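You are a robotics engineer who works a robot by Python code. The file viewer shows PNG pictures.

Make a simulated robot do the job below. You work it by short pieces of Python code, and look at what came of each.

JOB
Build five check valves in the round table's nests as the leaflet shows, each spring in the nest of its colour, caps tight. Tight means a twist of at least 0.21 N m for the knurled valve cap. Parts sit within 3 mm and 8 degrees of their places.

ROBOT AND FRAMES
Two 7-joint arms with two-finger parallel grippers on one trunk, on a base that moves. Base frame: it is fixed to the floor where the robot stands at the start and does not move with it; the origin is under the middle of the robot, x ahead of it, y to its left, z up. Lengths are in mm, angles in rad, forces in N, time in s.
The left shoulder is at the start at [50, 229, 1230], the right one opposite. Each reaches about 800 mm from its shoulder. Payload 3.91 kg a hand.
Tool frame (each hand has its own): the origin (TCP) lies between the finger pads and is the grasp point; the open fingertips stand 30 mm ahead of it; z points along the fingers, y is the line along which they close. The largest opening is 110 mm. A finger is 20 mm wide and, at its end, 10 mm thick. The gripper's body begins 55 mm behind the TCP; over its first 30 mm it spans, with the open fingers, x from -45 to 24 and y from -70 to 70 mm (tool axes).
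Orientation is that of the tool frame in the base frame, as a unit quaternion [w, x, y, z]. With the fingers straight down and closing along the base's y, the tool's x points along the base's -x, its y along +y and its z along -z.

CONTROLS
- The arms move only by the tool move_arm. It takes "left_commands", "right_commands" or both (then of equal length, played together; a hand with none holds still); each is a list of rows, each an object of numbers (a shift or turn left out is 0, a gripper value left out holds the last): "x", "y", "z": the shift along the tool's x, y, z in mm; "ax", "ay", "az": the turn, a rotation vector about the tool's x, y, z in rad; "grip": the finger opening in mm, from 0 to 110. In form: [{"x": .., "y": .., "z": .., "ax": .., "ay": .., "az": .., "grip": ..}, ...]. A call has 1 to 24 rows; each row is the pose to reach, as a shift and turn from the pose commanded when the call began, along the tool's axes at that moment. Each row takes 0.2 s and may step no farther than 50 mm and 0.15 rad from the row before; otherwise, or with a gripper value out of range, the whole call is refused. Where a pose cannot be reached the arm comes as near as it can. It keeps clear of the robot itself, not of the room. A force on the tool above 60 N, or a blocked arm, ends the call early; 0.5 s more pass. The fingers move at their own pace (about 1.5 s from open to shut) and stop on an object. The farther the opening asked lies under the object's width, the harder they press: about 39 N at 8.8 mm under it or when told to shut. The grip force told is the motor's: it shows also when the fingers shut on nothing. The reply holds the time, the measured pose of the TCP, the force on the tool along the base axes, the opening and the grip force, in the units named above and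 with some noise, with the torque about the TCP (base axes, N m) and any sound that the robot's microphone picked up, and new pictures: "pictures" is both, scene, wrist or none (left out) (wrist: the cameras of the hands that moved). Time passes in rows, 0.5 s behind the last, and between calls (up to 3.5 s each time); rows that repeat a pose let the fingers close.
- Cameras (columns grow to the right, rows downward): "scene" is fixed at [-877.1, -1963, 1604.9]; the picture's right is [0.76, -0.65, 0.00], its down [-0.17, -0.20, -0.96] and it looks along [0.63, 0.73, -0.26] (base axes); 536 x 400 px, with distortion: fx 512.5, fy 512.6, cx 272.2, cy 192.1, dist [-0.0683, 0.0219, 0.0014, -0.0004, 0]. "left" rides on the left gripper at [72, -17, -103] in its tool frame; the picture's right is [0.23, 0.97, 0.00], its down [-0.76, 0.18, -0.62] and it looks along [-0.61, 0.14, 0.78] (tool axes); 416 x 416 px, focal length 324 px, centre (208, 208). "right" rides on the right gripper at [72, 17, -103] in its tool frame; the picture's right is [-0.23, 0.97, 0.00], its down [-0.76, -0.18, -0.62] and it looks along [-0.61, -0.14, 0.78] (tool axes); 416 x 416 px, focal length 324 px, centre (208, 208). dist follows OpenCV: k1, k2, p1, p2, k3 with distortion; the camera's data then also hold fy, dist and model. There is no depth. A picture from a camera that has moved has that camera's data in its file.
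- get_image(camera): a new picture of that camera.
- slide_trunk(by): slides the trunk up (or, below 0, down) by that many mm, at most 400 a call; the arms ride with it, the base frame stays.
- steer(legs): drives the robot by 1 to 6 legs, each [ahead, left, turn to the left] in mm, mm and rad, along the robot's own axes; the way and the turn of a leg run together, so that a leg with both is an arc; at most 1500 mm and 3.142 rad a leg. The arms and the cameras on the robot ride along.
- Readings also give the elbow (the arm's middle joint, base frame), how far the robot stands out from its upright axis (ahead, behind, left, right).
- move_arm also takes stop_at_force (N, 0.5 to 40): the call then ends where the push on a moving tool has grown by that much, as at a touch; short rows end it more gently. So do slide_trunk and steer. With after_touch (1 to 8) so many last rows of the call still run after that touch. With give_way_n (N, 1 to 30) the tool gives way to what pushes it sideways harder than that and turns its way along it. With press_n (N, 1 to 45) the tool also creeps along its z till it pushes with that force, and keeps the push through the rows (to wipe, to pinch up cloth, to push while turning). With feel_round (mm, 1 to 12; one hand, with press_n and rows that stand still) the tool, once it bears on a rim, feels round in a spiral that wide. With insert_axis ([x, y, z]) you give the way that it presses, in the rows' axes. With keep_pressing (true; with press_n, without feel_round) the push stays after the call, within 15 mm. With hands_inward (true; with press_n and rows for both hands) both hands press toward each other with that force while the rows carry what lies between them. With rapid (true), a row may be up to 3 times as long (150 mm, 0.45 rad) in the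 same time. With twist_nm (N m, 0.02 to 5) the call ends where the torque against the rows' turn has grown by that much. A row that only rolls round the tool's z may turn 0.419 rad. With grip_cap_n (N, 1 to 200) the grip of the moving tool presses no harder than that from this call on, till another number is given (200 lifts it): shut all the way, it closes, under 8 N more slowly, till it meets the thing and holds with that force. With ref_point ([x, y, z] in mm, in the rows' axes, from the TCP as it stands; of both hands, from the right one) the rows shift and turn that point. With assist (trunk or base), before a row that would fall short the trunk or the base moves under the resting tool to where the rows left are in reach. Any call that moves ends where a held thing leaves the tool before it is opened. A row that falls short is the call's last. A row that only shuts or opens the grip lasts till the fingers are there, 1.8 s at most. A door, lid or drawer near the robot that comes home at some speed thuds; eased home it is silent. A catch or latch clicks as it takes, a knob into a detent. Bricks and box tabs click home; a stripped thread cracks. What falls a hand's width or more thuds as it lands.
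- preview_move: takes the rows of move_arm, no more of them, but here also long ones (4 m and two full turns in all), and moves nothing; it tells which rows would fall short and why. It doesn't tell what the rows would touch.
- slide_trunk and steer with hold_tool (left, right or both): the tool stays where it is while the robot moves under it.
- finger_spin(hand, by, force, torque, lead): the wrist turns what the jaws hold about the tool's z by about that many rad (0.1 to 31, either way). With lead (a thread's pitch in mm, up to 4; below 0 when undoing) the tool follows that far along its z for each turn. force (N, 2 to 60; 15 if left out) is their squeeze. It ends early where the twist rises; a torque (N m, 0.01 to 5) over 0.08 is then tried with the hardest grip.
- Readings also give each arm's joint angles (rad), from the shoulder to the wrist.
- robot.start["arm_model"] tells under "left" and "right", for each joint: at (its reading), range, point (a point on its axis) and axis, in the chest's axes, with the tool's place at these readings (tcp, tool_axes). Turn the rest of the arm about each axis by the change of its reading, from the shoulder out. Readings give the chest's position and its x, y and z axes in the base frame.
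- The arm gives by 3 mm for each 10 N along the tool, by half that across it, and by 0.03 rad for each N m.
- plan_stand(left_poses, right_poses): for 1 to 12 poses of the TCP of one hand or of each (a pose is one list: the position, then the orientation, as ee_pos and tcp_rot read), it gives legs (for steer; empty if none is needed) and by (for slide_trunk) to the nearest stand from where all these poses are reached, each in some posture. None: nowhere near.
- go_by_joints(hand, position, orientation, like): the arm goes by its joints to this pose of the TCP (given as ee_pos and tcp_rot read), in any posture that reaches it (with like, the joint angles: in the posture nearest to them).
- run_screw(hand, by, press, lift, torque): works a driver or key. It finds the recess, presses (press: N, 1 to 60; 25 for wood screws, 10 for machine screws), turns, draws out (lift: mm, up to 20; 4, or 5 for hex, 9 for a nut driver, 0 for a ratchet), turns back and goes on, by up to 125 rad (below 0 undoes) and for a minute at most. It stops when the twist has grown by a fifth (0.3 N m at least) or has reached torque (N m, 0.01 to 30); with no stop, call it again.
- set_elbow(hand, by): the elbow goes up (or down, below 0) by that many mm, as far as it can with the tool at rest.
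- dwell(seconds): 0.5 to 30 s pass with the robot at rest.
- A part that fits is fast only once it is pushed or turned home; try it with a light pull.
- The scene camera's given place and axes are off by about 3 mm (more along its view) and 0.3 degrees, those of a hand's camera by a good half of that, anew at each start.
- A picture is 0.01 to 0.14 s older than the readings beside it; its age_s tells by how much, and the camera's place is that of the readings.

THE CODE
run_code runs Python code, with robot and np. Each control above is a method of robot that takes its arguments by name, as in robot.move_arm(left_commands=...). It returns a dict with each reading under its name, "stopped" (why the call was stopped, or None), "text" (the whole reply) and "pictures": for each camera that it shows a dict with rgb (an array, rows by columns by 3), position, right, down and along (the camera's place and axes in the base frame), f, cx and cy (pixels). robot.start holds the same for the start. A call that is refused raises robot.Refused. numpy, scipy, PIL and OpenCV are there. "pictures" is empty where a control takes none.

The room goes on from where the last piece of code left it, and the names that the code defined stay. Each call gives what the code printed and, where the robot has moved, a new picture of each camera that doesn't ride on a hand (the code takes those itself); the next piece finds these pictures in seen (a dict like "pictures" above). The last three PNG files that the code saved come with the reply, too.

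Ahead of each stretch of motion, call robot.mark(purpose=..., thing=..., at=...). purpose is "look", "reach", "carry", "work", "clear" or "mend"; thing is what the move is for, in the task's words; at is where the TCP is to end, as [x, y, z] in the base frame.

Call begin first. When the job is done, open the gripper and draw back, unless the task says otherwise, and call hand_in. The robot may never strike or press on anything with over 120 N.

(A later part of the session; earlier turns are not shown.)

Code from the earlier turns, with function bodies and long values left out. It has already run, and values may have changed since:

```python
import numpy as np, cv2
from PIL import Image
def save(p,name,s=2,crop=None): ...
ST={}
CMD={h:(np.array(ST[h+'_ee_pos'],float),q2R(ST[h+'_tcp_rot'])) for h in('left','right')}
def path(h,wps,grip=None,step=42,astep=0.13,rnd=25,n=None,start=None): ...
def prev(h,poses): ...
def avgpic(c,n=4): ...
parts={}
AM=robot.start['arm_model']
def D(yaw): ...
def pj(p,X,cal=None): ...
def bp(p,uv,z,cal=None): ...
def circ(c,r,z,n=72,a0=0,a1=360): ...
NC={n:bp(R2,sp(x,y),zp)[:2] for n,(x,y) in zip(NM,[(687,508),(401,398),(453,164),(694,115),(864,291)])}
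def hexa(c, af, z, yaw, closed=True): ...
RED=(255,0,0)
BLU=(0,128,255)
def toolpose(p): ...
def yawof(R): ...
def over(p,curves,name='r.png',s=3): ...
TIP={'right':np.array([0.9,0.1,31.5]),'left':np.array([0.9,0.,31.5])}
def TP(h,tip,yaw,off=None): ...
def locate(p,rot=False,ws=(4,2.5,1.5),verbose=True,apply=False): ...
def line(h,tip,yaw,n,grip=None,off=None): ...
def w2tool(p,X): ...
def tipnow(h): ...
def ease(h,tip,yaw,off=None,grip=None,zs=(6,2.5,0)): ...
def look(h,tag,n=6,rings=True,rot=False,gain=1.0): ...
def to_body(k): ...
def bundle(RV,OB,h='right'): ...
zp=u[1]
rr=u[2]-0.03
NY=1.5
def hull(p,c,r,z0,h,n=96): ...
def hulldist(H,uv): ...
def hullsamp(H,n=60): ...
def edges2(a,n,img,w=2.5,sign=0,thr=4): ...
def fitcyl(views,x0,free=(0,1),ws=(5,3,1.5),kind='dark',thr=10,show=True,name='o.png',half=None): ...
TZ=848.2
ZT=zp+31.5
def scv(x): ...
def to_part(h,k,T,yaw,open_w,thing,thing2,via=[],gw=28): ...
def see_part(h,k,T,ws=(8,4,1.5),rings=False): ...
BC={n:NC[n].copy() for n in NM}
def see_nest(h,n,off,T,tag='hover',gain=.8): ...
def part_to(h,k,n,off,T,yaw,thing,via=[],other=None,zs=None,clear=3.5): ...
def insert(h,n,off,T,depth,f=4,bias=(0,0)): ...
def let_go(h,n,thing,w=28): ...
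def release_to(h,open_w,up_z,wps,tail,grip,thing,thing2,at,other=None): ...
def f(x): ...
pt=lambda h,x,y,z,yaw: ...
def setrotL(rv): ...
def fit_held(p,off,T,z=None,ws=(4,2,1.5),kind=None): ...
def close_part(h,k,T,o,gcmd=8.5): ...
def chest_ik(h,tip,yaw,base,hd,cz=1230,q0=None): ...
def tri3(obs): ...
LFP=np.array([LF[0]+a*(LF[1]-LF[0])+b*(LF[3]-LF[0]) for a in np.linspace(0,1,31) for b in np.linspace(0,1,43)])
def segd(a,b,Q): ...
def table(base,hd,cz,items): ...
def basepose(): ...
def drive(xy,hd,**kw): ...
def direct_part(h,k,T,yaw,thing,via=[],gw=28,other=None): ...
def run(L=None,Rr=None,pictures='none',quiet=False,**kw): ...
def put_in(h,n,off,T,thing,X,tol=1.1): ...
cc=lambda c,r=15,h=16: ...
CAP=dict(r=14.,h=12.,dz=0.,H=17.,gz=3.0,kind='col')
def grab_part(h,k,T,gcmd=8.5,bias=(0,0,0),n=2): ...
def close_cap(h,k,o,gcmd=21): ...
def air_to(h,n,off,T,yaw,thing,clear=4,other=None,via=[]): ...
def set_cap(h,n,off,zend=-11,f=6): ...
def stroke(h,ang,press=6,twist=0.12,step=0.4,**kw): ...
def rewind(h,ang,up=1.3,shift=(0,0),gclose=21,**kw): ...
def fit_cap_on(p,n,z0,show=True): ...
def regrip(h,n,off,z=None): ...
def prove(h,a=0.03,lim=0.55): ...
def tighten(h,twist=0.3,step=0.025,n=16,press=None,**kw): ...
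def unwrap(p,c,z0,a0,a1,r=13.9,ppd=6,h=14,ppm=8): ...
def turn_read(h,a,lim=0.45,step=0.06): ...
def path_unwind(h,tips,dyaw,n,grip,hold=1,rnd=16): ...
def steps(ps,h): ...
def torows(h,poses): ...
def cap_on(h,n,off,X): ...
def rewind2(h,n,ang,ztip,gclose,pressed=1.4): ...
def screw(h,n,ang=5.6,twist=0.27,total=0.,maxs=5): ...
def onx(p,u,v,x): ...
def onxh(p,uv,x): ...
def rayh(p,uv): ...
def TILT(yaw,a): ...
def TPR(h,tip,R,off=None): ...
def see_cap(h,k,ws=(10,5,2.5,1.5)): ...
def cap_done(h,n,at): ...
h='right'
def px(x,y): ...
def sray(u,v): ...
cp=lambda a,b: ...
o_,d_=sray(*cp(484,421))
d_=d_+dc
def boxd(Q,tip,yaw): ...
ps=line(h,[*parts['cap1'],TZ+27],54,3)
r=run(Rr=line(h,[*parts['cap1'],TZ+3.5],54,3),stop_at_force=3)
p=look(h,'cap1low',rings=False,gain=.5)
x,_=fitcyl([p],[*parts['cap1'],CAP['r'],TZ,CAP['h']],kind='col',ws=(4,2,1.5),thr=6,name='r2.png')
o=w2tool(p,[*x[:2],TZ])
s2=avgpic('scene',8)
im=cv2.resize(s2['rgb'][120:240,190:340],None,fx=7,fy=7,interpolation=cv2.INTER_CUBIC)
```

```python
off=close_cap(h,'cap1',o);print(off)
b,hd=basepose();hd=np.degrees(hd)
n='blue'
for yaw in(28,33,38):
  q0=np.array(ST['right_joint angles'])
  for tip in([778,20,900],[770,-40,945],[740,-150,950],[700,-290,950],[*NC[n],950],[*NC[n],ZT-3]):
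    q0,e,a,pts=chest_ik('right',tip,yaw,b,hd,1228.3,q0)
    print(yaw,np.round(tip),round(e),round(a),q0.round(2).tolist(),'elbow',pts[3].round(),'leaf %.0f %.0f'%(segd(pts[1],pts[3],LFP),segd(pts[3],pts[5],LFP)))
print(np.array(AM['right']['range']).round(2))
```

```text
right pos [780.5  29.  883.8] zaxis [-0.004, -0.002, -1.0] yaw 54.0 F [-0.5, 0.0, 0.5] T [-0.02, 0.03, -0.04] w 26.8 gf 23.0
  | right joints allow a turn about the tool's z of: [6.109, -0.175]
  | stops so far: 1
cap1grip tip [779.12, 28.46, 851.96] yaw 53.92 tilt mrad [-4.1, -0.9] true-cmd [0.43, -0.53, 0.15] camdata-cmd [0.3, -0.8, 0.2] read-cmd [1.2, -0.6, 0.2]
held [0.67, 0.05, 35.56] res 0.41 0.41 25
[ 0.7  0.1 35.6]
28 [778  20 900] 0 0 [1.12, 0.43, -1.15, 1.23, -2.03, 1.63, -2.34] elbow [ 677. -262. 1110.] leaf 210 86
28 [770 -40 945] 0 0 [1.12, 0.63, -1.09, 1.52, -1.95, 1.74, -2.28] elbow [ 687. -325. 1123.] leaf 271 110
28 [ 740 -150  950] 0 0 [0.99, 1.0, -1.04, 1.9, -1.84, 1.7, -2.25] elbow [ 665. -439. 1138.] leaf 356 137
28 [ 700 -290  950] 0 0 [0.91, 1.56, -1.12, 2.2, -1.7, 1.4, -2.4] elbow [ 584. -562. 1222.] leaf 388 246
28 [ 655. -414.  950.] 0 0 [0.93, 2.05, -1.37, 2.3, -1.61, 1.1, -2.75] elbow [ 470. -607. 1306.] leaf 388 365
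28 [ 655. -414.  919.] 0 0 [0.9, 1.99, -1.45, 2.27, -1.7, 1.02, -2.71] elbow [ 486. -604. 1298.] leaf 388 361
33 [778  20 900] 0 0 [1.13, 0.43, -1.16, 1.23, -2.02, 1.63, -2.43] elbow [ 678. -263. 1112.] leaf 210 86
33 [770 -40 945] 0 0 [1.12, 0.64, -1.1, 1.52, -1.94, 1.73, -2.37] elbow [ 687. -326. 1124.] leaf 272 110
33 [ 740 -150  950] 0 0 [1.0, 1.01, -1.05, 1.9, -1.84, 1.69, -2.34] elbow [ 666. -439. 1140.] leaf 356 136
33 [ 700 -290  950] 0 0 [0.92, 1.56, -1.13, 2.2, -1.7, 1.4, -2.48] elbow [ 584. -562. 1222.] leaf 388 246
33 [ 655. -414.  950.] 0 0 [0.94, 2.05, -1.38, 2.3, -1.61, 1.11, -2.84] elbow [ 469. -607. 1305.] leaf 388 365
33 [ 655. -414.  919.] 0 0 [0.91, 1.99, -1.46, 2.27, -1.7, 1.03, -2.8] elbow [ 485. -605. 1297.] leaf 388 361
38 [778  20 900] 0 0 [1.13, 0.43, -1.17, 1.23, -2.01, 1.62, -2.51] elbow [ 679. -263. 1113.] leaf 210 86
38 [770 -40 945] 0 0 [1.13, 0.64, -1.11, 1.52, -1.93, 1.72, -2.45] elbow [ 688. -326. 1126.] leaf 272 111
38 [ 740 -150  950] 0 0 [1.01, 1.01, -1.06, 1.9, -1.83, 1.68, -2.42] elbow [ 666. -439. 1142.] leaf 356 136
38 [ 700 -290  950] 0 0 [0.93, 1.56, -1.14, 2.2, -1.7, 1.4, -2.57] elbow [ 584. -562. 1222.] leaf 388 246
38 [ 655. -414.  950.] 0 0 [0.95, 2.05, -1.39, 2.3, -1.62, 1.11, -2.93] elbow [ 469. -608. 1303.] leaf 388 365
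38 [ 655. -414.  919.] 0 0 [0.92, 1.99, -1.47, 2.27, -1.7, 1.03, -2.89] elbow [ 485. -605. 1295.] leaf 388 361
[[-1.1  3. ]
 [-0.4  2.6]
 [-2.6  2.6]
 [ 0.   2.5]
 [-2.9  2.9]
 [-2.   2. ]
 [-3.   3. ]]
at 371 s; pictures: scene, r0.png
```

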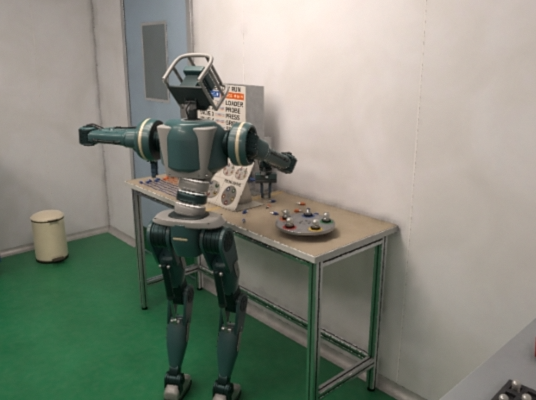

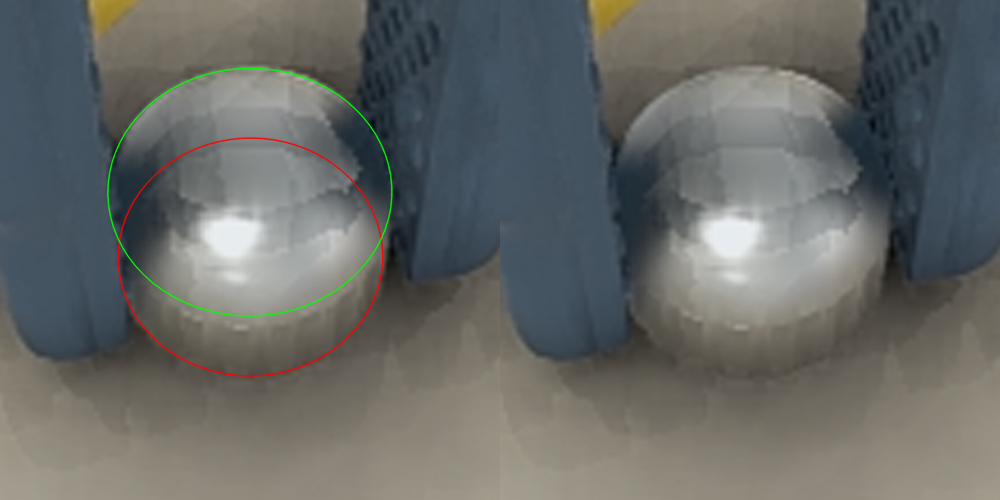

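```python
yaw=31;y0=yawof(CMD[h][1]);c=CMD[h][0]+CMD[h][1]@off
d=BC[n]-np.array([775,-130.]);d/=np.linalg.norm(d)
ps=path(h,[TP(h,[*c[:2],TZ+24],y0,off),TP(h,[780,-15,925],y0,off),TP(h,[772,-130,952],48,off),TP(h,[*(BC[n]-d*10),953],yaw,off),TP(h,[*BC[n],ZT+15],yaw,off)],rnd=20)
print(len(ps),steps(ps,h));prev(h,ps)
robot.mark(purpose='carry',thing='knurled valve cap',at=[*NC[n],ZT+30])
r=run(Rr=ps);print(ST['right_joint angles'],ST['right_elbow'])
p=look(h,'bluefar',rings=False,gain=0)
q=locate(p,False,ws=(12,8,4,2.5,1.5))
over(q,[(circ(NC[k],rr,zp),RED) for k in NC]+[(hexa(BC[n],24,zp+16.6,NY),BLU)],name='r.png')
print(toolpose(q)[0]-CMD[h][0])
```

```text
15 (np.float64(37.7), 0.04)
every row is in reach
right pos [ 655.4 -414.   971.8] zaxis [0.002, 0.001, -1.0] yaw 31.3 F [-0.4, -0.6, 0.0] T [0.03, 0.0, 0.01] w 26.8 gf 22.6
  | right joints allow a turn about the tool's z of: [5.76, -0.175]
  | stops so far: 1
[0.738, 2.056, -1.278, 2.304, -1.609, 0.984, -2.786] [484.0, -597.8, 1326.8]
bluefar tip [654.17, -413.87, 939.83] yaw 31.21 tilt mrad [1.0, 1.5] true-cmd [-0.91, 0.33, -0.63] camdata-cmd [-1.8, 0.8, -1.2] read-cmd [-0.4, -0.1, -0.5]
bluefar shift [-0.14, 0.75, -1.27] rot mrad [-0.0, 0.0, 0.0] rms 0.08 [('blue', 55), ('green', 29)]
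[-1.1  1.1 -1.9]
at 374 s; pictures: scene, r.png
```

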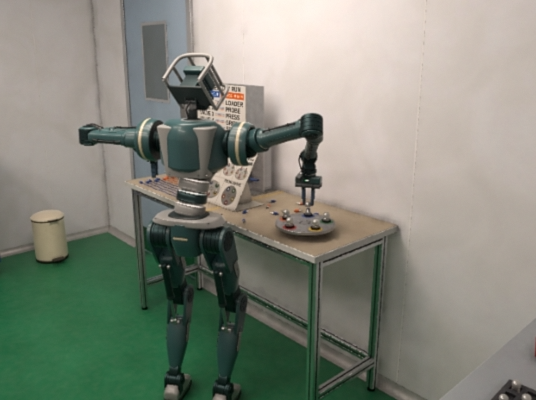

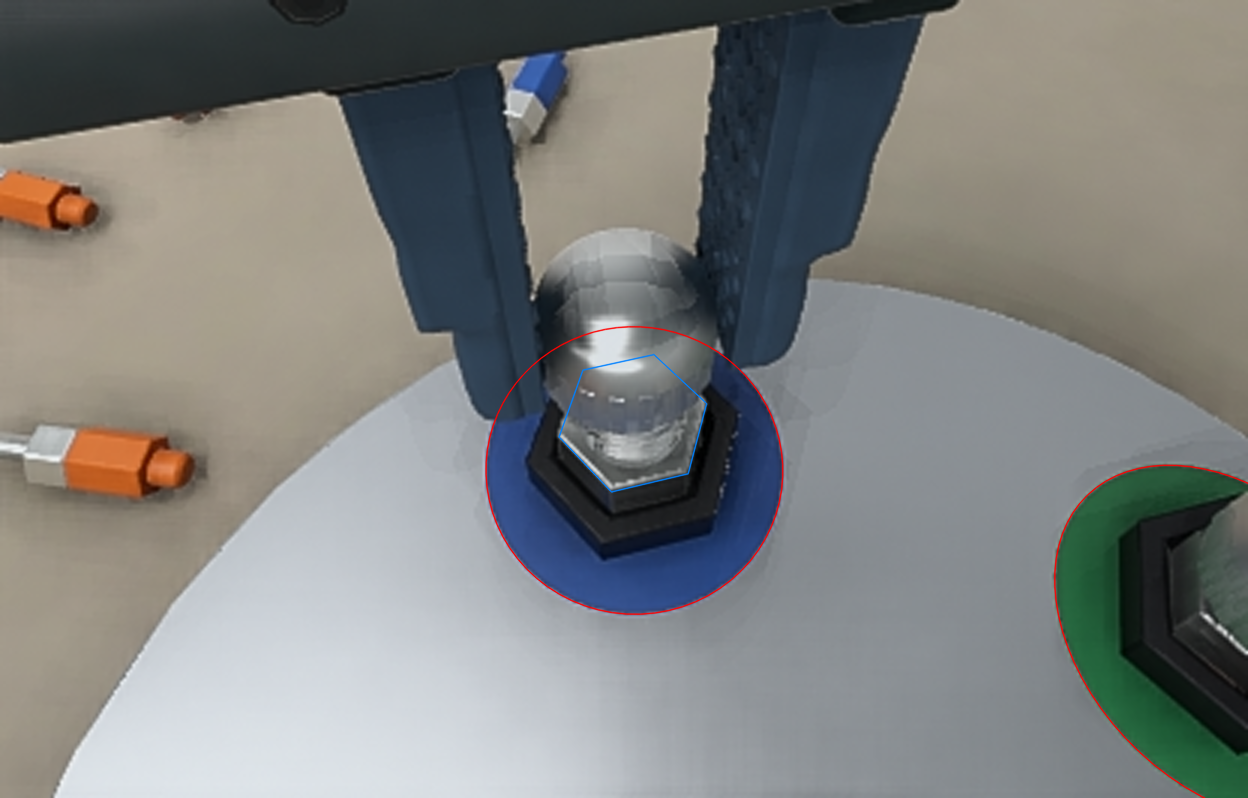

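```python
CMD[h]=(CMD[h][0]+0.8*(toolpose(q)[0]-CMD[h][0]),CMD[h][1])
run(Rr=ease(h,[*BC[n],ZT+3.5],yaw,off,zs=(6,2.2,0)),quiet=True)
p,X=see_nest(h,n,off,CAP)
p,X=cap_on(h,n,off,X);print(X[2]-ZT,ST['right_joint angles'])
```

```text
bluehover shift [1.21, 0.09, -0.05] rot mrad [0.0, -0.0, -0.0] rms 0.08 [('blue', 49), ('green', 17)]
bluehover tip [657.23, -413.63, 928.41] yaw 31.32 tilt mrad [2.3, 0.6] true-cmd [2.12, 0.6, -0.54] camdata-cmd [1.4, 0.6, -0.8] read-cmd [1.1, 0.9, -0.6]
body in nest at [0.3, 0.48] 18
bottom - rim centre [2.2, 0.61, 2.95]
bluehover shift [0.38, -0.17, -0.41] rot mrad [-0.0, -0.0, 0.0] rms 0.08 [('blue', 48), ('green', 21)]
bluehover tip [655.17, -414.91, 928.2] yaw 31.27 tilt mrad [0.4, 2.5] true-cmd [0.11, -0.75, 0.24] camdata-cmd [-0.5, -0.3, 0.8] read-cmd [-0.2, -1.7, 1.1]
body in nest at [0.36, 0.42] 18
bottom - rim centre [0.13, -0.66, 2.74]
right pos [ 654.5 -412.8  951.4] zaxis [0.002, 0.001, -1.0] yaw 31.3 F [0.6, -1.3, 1.7] T [-0.06, -0.01, 0.01] w 26.8 gf 23.2
  | right joints allow a turn about the tool's z of: [5.76, -0.175]
  | stops so far: 1
blueset shift [0.41, -0.14, 0.42] rot mrad [-0.0, 0.0, 0.0] rms 0.09 [('blue', 48), ('green', 28)]
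blueset tip [655.41, -414.11, 919.76] yaw 31.13 tilt mrad [4.0, 0.3] true-cmd [0.24, 0.12, 1.3] camdata-cmd [0.3, -0.0, 1.3] read-cmd [-1.3, 1.1, 1.1]
body in nest at [0.58, 0.24] 17
bottom - rim centre [0.38, 0.13, -5.7]
-5.69932285801724 [0.712, 2.014, -1.314, 2.279, -1.669, 0.941, -2.756]
at 377 s; pictures: scene, r.png
```

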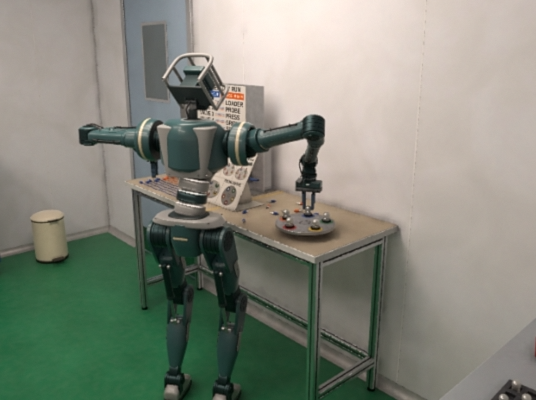

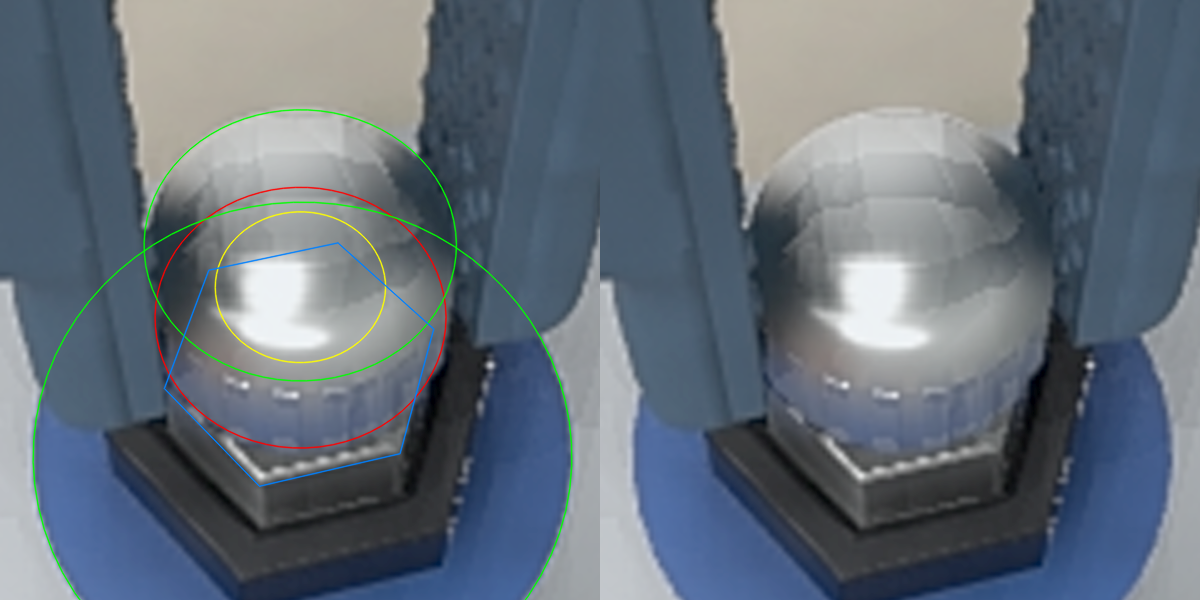

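```python
assert X[2]<ZT-5
tot=screw(h,n,ang=5.5);print(tot,ST['right_joint angles'])
p=look(h,'bluescrewed',gain=0);z=fit_cap_on(p,n,ZT-9.5)
```

```text
right pos [ 655.1 -414.1  950.4] zaxis [0.0, 0.0, -1.0] yaw 75.9 F [-0.1, -0.4, 5.4] T [-0.06, 0.03, 0.01] w 26.8 gf 23.2
  | right joints allow a turn about the tool's z of: [0.175, -5.76]
  | stops so far: 1
rolled 5.50 dz -1.0
== total 5.51 rad [493.7, -597.3, 1320.6]
blueturn shift [-0.43, 0.47, -0.39] rot mrad [-0.0, -0.0, 0.0] rms 0.12 [('orange', 42), ('blue', 23)]
blueturn tip [655.01, -414.19, 918.05] yaw 75.87 tilt mrad [1.4, -1.7] true-cmd [0.11, 0.72, -0.55] camdata-cmd [1.2, 0.6, -0.4] read-cmd [0.0, 0.0, 0.0]
right pos [ 657.5 -413.9  949.8] zaxis [-0.001, 0.002, -1.0] yaw 31.3 F [-1.0, 0.9, -0.9] T [0.02, 0.02, 0.0] w 27.1 gf 25.6
  | right joints allow a turn about the tool's z of: [5.76, -0.175]
  | stops so far: 1
right pos [ 655.  -414.5  948.4] zaxis [-0.001, 0.004, -1.0] yaw 75.8 F [-1.3, 0.5, 5.2] T [-0.03, 0.05, 0.03] w 27.1 gf 25.7
  | right joints allow a turn about the tool's z of: [0.175, -5.76]
  | stops so far: 1
rolled 5.51 dz -1.4
== total 11.01 rad [504.3, -587.6, 1332.0]
blueturn shift [0.47, 0.0, -0.51] rot mrad [-0.0, -0.0, 0.0] rms 0.08 [('orange', 40), ('blue', 23)]
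blueturn tip [655.1, -414.83, 915.74] yaw 75.60 tilt mrad [-0.7, 2.2] true-cmd [0.37, 0.36, -0.86] camdata-cmd [-0.2, 0.8, -0.8] read-cmd [0.0, 0.0, 0.0]
right pos [ 655.3 -413.6  948.3] zaxis [-0.002, 0.001, -1.0] yaw 31.3 F [0.4, 0.0, 0.2] T [0.0, -0.03, 0.0] w 26.6 gf 23.1
  | right joints allow a turn about the tool's z of: [5.76, -0.175]
  | stops so far: 1
right pos [ 655.3 -414.5  946.9] zaxis [-0.002, -0.001, -1.0] yaw 75.5 F [-0.6, 0.9, 5.1] T [0.04, 0.07, 0.03] w 26.6 gf 22.9
  | right joints allow a turn about the tool's z of: [0.175, -5.76]
  | stops so far: 1
rolled 5.51 dz -1.4
== total 16.53 rad [509.0, -581.1, 1339.6]
blueturn shift [0.03, 1.1, 0.19] rot mrad [-0.0, -0.0, 0.0] rms 0.07 [('orange', 40), ('blue', 22)]
blueturn tip [655.02, -414.18, 914.77] yaw 75.51 tilt mrad [-2.3, -2.6] true-cmd [0.04, 1.17, -0.33] camdata-cmd [0.0, 0.2, -1.2] read-cmd [0.0, 0.0, 0.0]
right pos [ 654.7 -413.7  948.1] zaxis [0.002, 0.001, -1.0] yaw 31.3 F [0.2, 0.5, 0.4] T [0.03, 0.0, 0.02] w 27.1 gf 39.1
  | right joints allow a turn about the tool's z of: [5.76, -0.175]
  | stops so far: 1
right pos [ 654.9 -414.1  945.1] zaxis [0.0, 0.0, -1.0] yaw -146.4 F [0.4, -0.9, 0.3] T [0.02, -0.02, -0.01] w 26.6 gf 39.0
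STOPPED stopped in row 9 (right hand): the torque grew by the amount asked; the commanded pose is now the measured one
  | right joints allow a turn about the tool's z of: [2.618, -3.316]
  | stops so far: 1
  | stopped in row 9 (right hand): the torque grew by the amount asked; the commanded pose is now the measured one
rolled 3.10 dz -3.0
== total 19.63 rad [516.4, -575.2, 1347.1]
19.627628372697192 [0.394, 2.056, -1.115, 2.274, -1.62, 0.782, 0.36]
bluescrewed shift [0.14, 0.08, -0.05] rot mrad [0.0, 0.0, 0.0] rms 0.18 [('orange', 33), ('blue', 31), ('green', 23)]
bluescrewed tip [655.32, -414.19, 913.51] yaw -146.46 tilt mrad [-1.9, 2.2] true-cmd [-0.22, -0.56, 0.21] camdata-cmd [-0.8, -1.4, 0.6] read-cmd [0.0, 0.0, 0.0]
cap bottom - rim -9.32 med 0.29
at 405 s; pictures: scene, r.png
```

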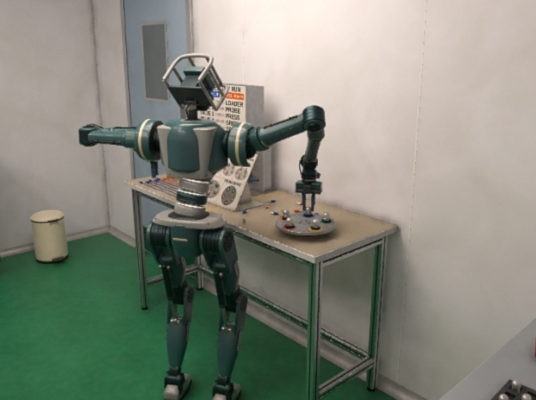

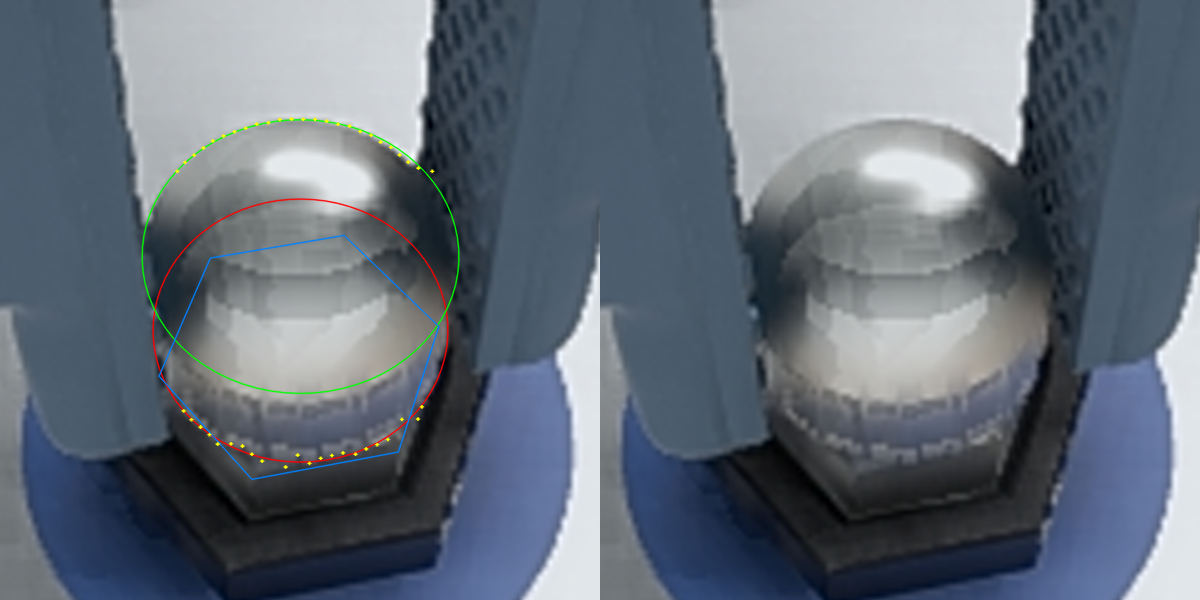

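```python
r=turn_read(h,0.15,0.40,0.05)
```

```text
right pos [ 654.9 -414.   945.1] zaxis [-0.0, 0.002, -1.0] yaw -153.7 F [0.0, -0.5, -0.6] T [0.06, 0.0, -0.01] w 26.6 gf 39.1
STOPPED stopped in row 3 (right hand): the torque grew by the amount asked; the commanded pose is now the measured one
  | right joints allow a turn about the tool's z of: [2.443, -3.491]
  | stops so far: 1
  | stopped in row 3 (right hand): the torque grew by the amount asked; the commanded pose is now the measured one
turned 7.3 deg twist -0.01
at 406 s; pictures: scene
```

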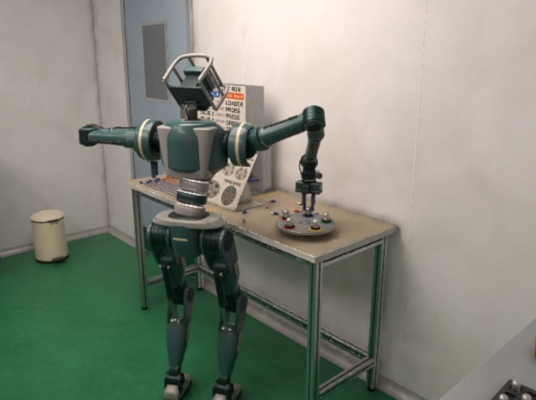

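```python
print(r['text'][:900])
z=cap_done(h,n,[715,-400,1052])
t0=tipnow(h);y0=yawof(CMD[h][1]);CMD[h]=(CMD[h][0],D(y0))
ps=path(h,[TP(h,[t0[0],t0[1],955],y0),TP(h,[715,-400,1020],y0)],grip=60,rnd=18)
ps[0]=(ps[0][0],ps[0][1],44)
print(len(ps),steps(ps,h));prev(h,ps)
r=run(Rr=ps);print(ST['right_joint angles'],ST['right_elbow'])
p=look(h,'final',n=8);save(p['rgb'][::-1,::-1],'r.png',2)
s3=avgpic('scene',8)
im=cv2.resize(s3['rgb'][150:250,200:360],None,fx=7,fy=7,interpolation=cv2.INTER_CUBIC);Image.fromarray(im).save('s.png')
```

```text
t: 406.4
left_ee_pos: [280.3, 284.6, 1031.4]
left_tcp_rot: [0.001, 0.334, 0.943, -0.002]
left_ft_force: [-0.1, 1.4, 0.1]
left_wrist_torque: [0.03, 0.02, 0.03]
left_grip_width: 44.5
left_gripper_force: 0.1
left_joint angles: [1.236, 1.59, -1.265, 2.396, 1.557, -1.545, -0.457]
left_elbow: [-17.3, 333.8, 1229.5]
right_ee_pos: [654.9, -414.0, 945.1]
right_tcp_rot: [-0.001, 0.974, 0.228, 0.0]
right_ft_force: [0.0, -0.5, -0.6]
right_wrist_torque: [0.06, 0.0, -0.01]
right_grip_width: 26.6
right_gripper_force: 39.1
right_joint angles: [0.394, 2.056, -1.115, 2.274, -1.621, 0.782, 0.49]
right_elbow: [516.0, -574.2, 1350.3]
right joints allow a turn about the tool's z of: [2.443, -3.491]
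trunk travel left (down, up): [-447.0, 56.0]
robot x, y, heading: [231.0, -149.4, 0.585]
stands out: [347.0, 295.0, 602.0, 573.0]
chest position: [227.5, -153.0, 1226.3]
chest axes: [[0.8338, 0.5521, 0.0], [-0.5521
right pos [ 654.9 -414.   945. ] zaxis [-0.0, 0.002, -1.0] yaw -153.7 F [-0.8, 0.8, 0.6] T [-0.01, -0.03, -0.01] w 43.8 gf 0.1
  | right joints allow a turn about the tool's z of: [2.443, -3.491]
  | stops so far: 1
bluedone shift [-0.29, -0.16, 0.21] rot mrad [0.0, -0.0, 0.0] rms 0.10 [('orange', 12), ('blue', 39), ('green', 26)]
bluedone tip [655.36, -414.02, 913.49] yaw -153.76 tilt mrad [-0.3, 1.4] true-cmd [-0.27, -0.38, 0.19] camdata-cmd [0.1, -0.5, -0.0] read-cmd [0.0, 0.0, -0.1]
cap bottom - rim -9.37 med 0.22
5 (np.float64(32.6), 0.0)
every row is in reach
right pos [ 713.2 -400.5 1050.7] zaxis [-0.001, 0.004, -1.0] yaw -153.7 F [-0.7, 0.1, -1.0] T [0.02, 0.02, -0.03] w 59.7 gf 0.0
  | right joints allow a turn about the tool's z of: [3.142, -3.316]
  | stops so far: 1
[0.466, 2.115, -0.782, 2.136, -1.262, 1.122, 0.291] [499.3, -571.5, 1365.3]
final shift [-1.19, 0.57, -0.28] rot mrad [0.0, 0.0, 0.0] rms 0.19 [('orange', 40), ('blue', 71), ('green', 37)]
final tip [712.72, -400.01, 1019.52] yaw -153.71 tilt mrad [-1.0, 0.5] true-cmd [-2.25, -0.03, -0.48] camdata-cmd [-1.8, -1.2, 0.2] read-cmd [-1.1, -0.2, -1.1]
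at 408 s; pictures: scene, r.png, s.png
```

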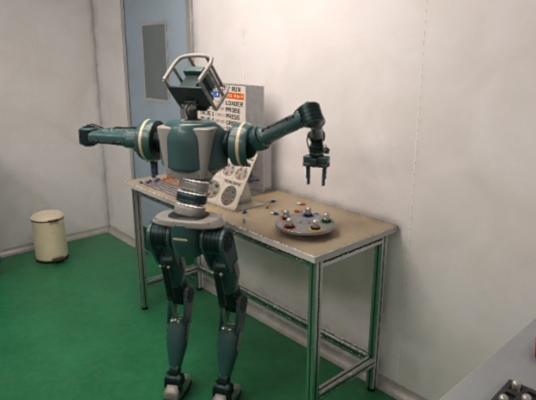

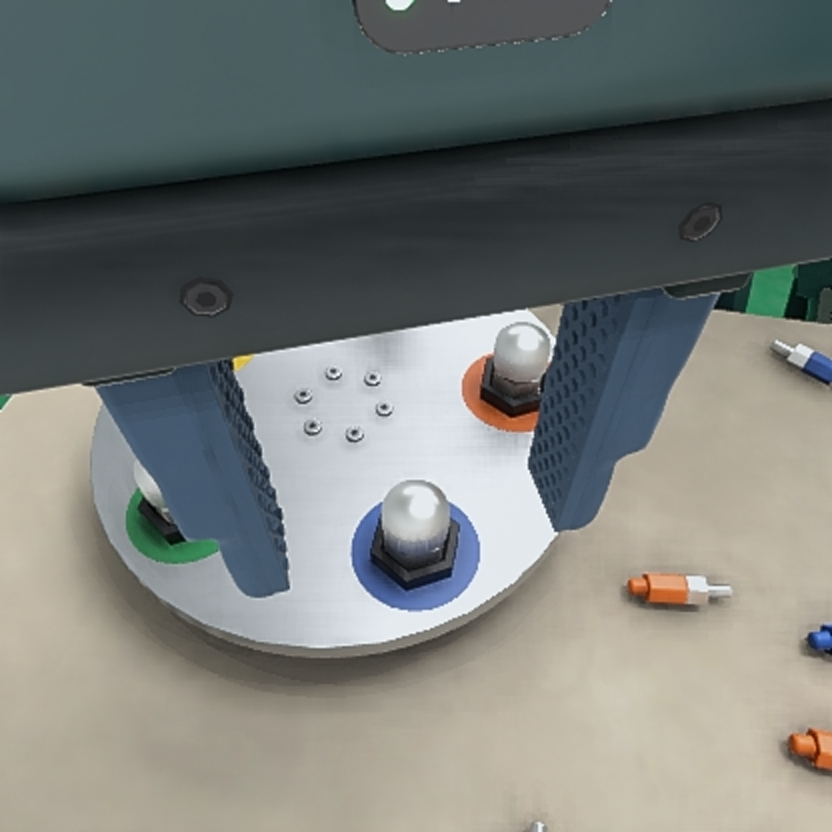

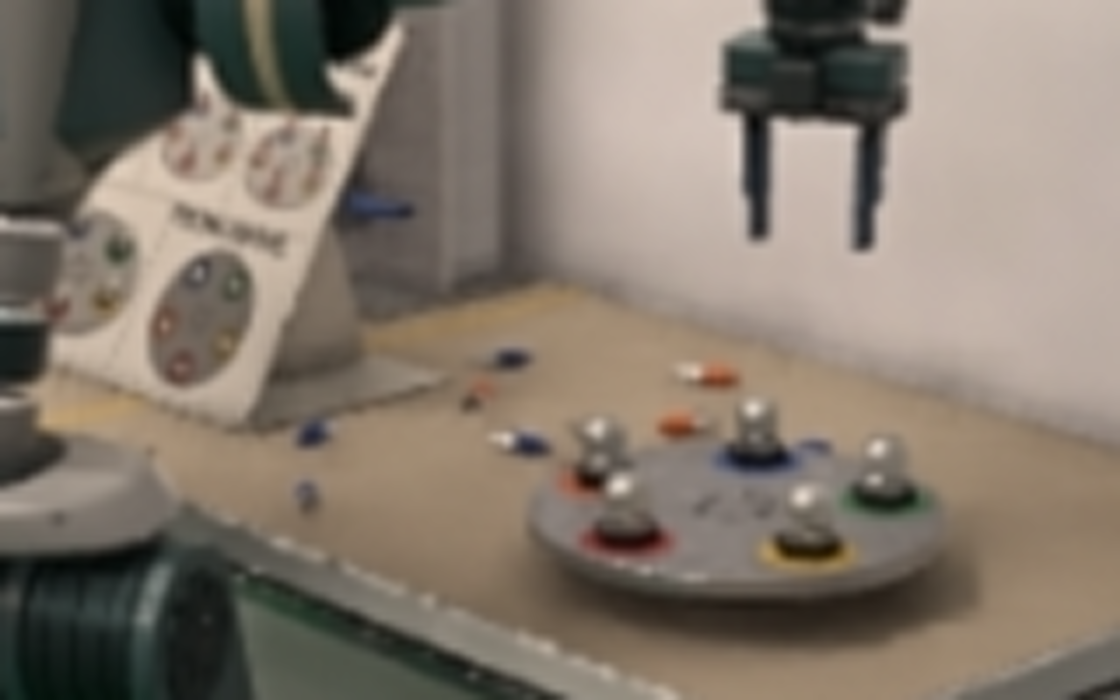

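```python
a=robot.start['pictures']['scene']['rgb']
cr=lambda im:cv2.resize(np.ascontiguousarray(im[160:250,200:400]),None,fx=6,fy=6,interpolation=cv2.INTER_CUBIC)
Image.fromarray(np.vstack([cr(a),cr(s3['rgb'])])).save('s.png')
for k in('blue','orange'):
    print(k,end=' ');fit_cap_on(p,k,ZT-9.5,show=False)
print(ST['left_grip_width'],ST['right_grip_width'],ST['left_ft_force'],ST['right_ft_force'])
```

```text
blue cap bottom - rim -9.64 med 0.20
orange cap bottom - rim -9.91 med 0.29
44.5 59.7 [0.0, 0.1, 0.3] [-0.7, 0.1, -1.0]
at 408 s; pictures: s.png
```

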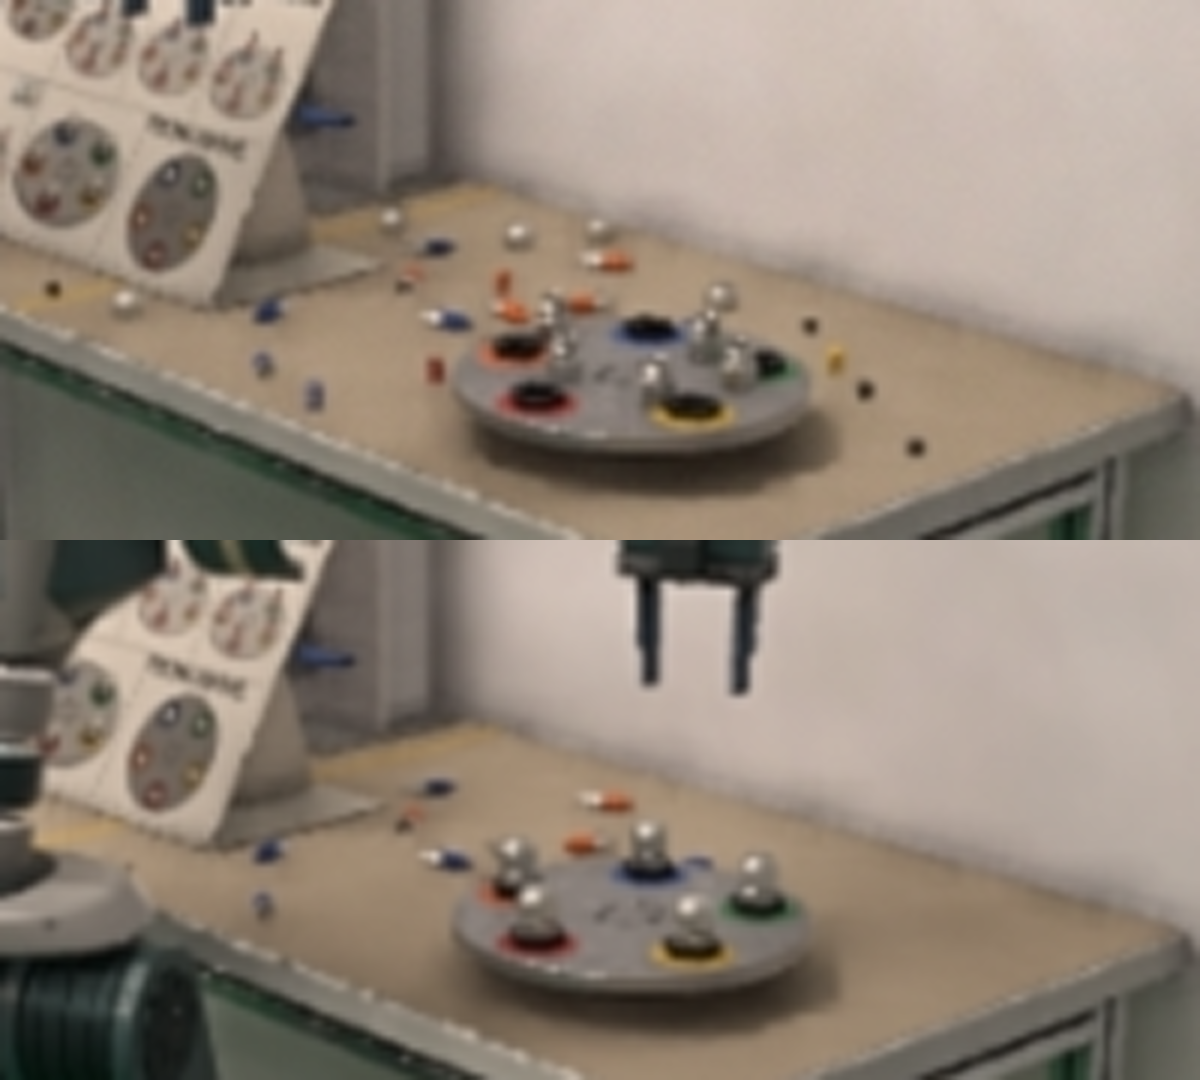

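Request:
hand_in()

```text
Handed in.
```

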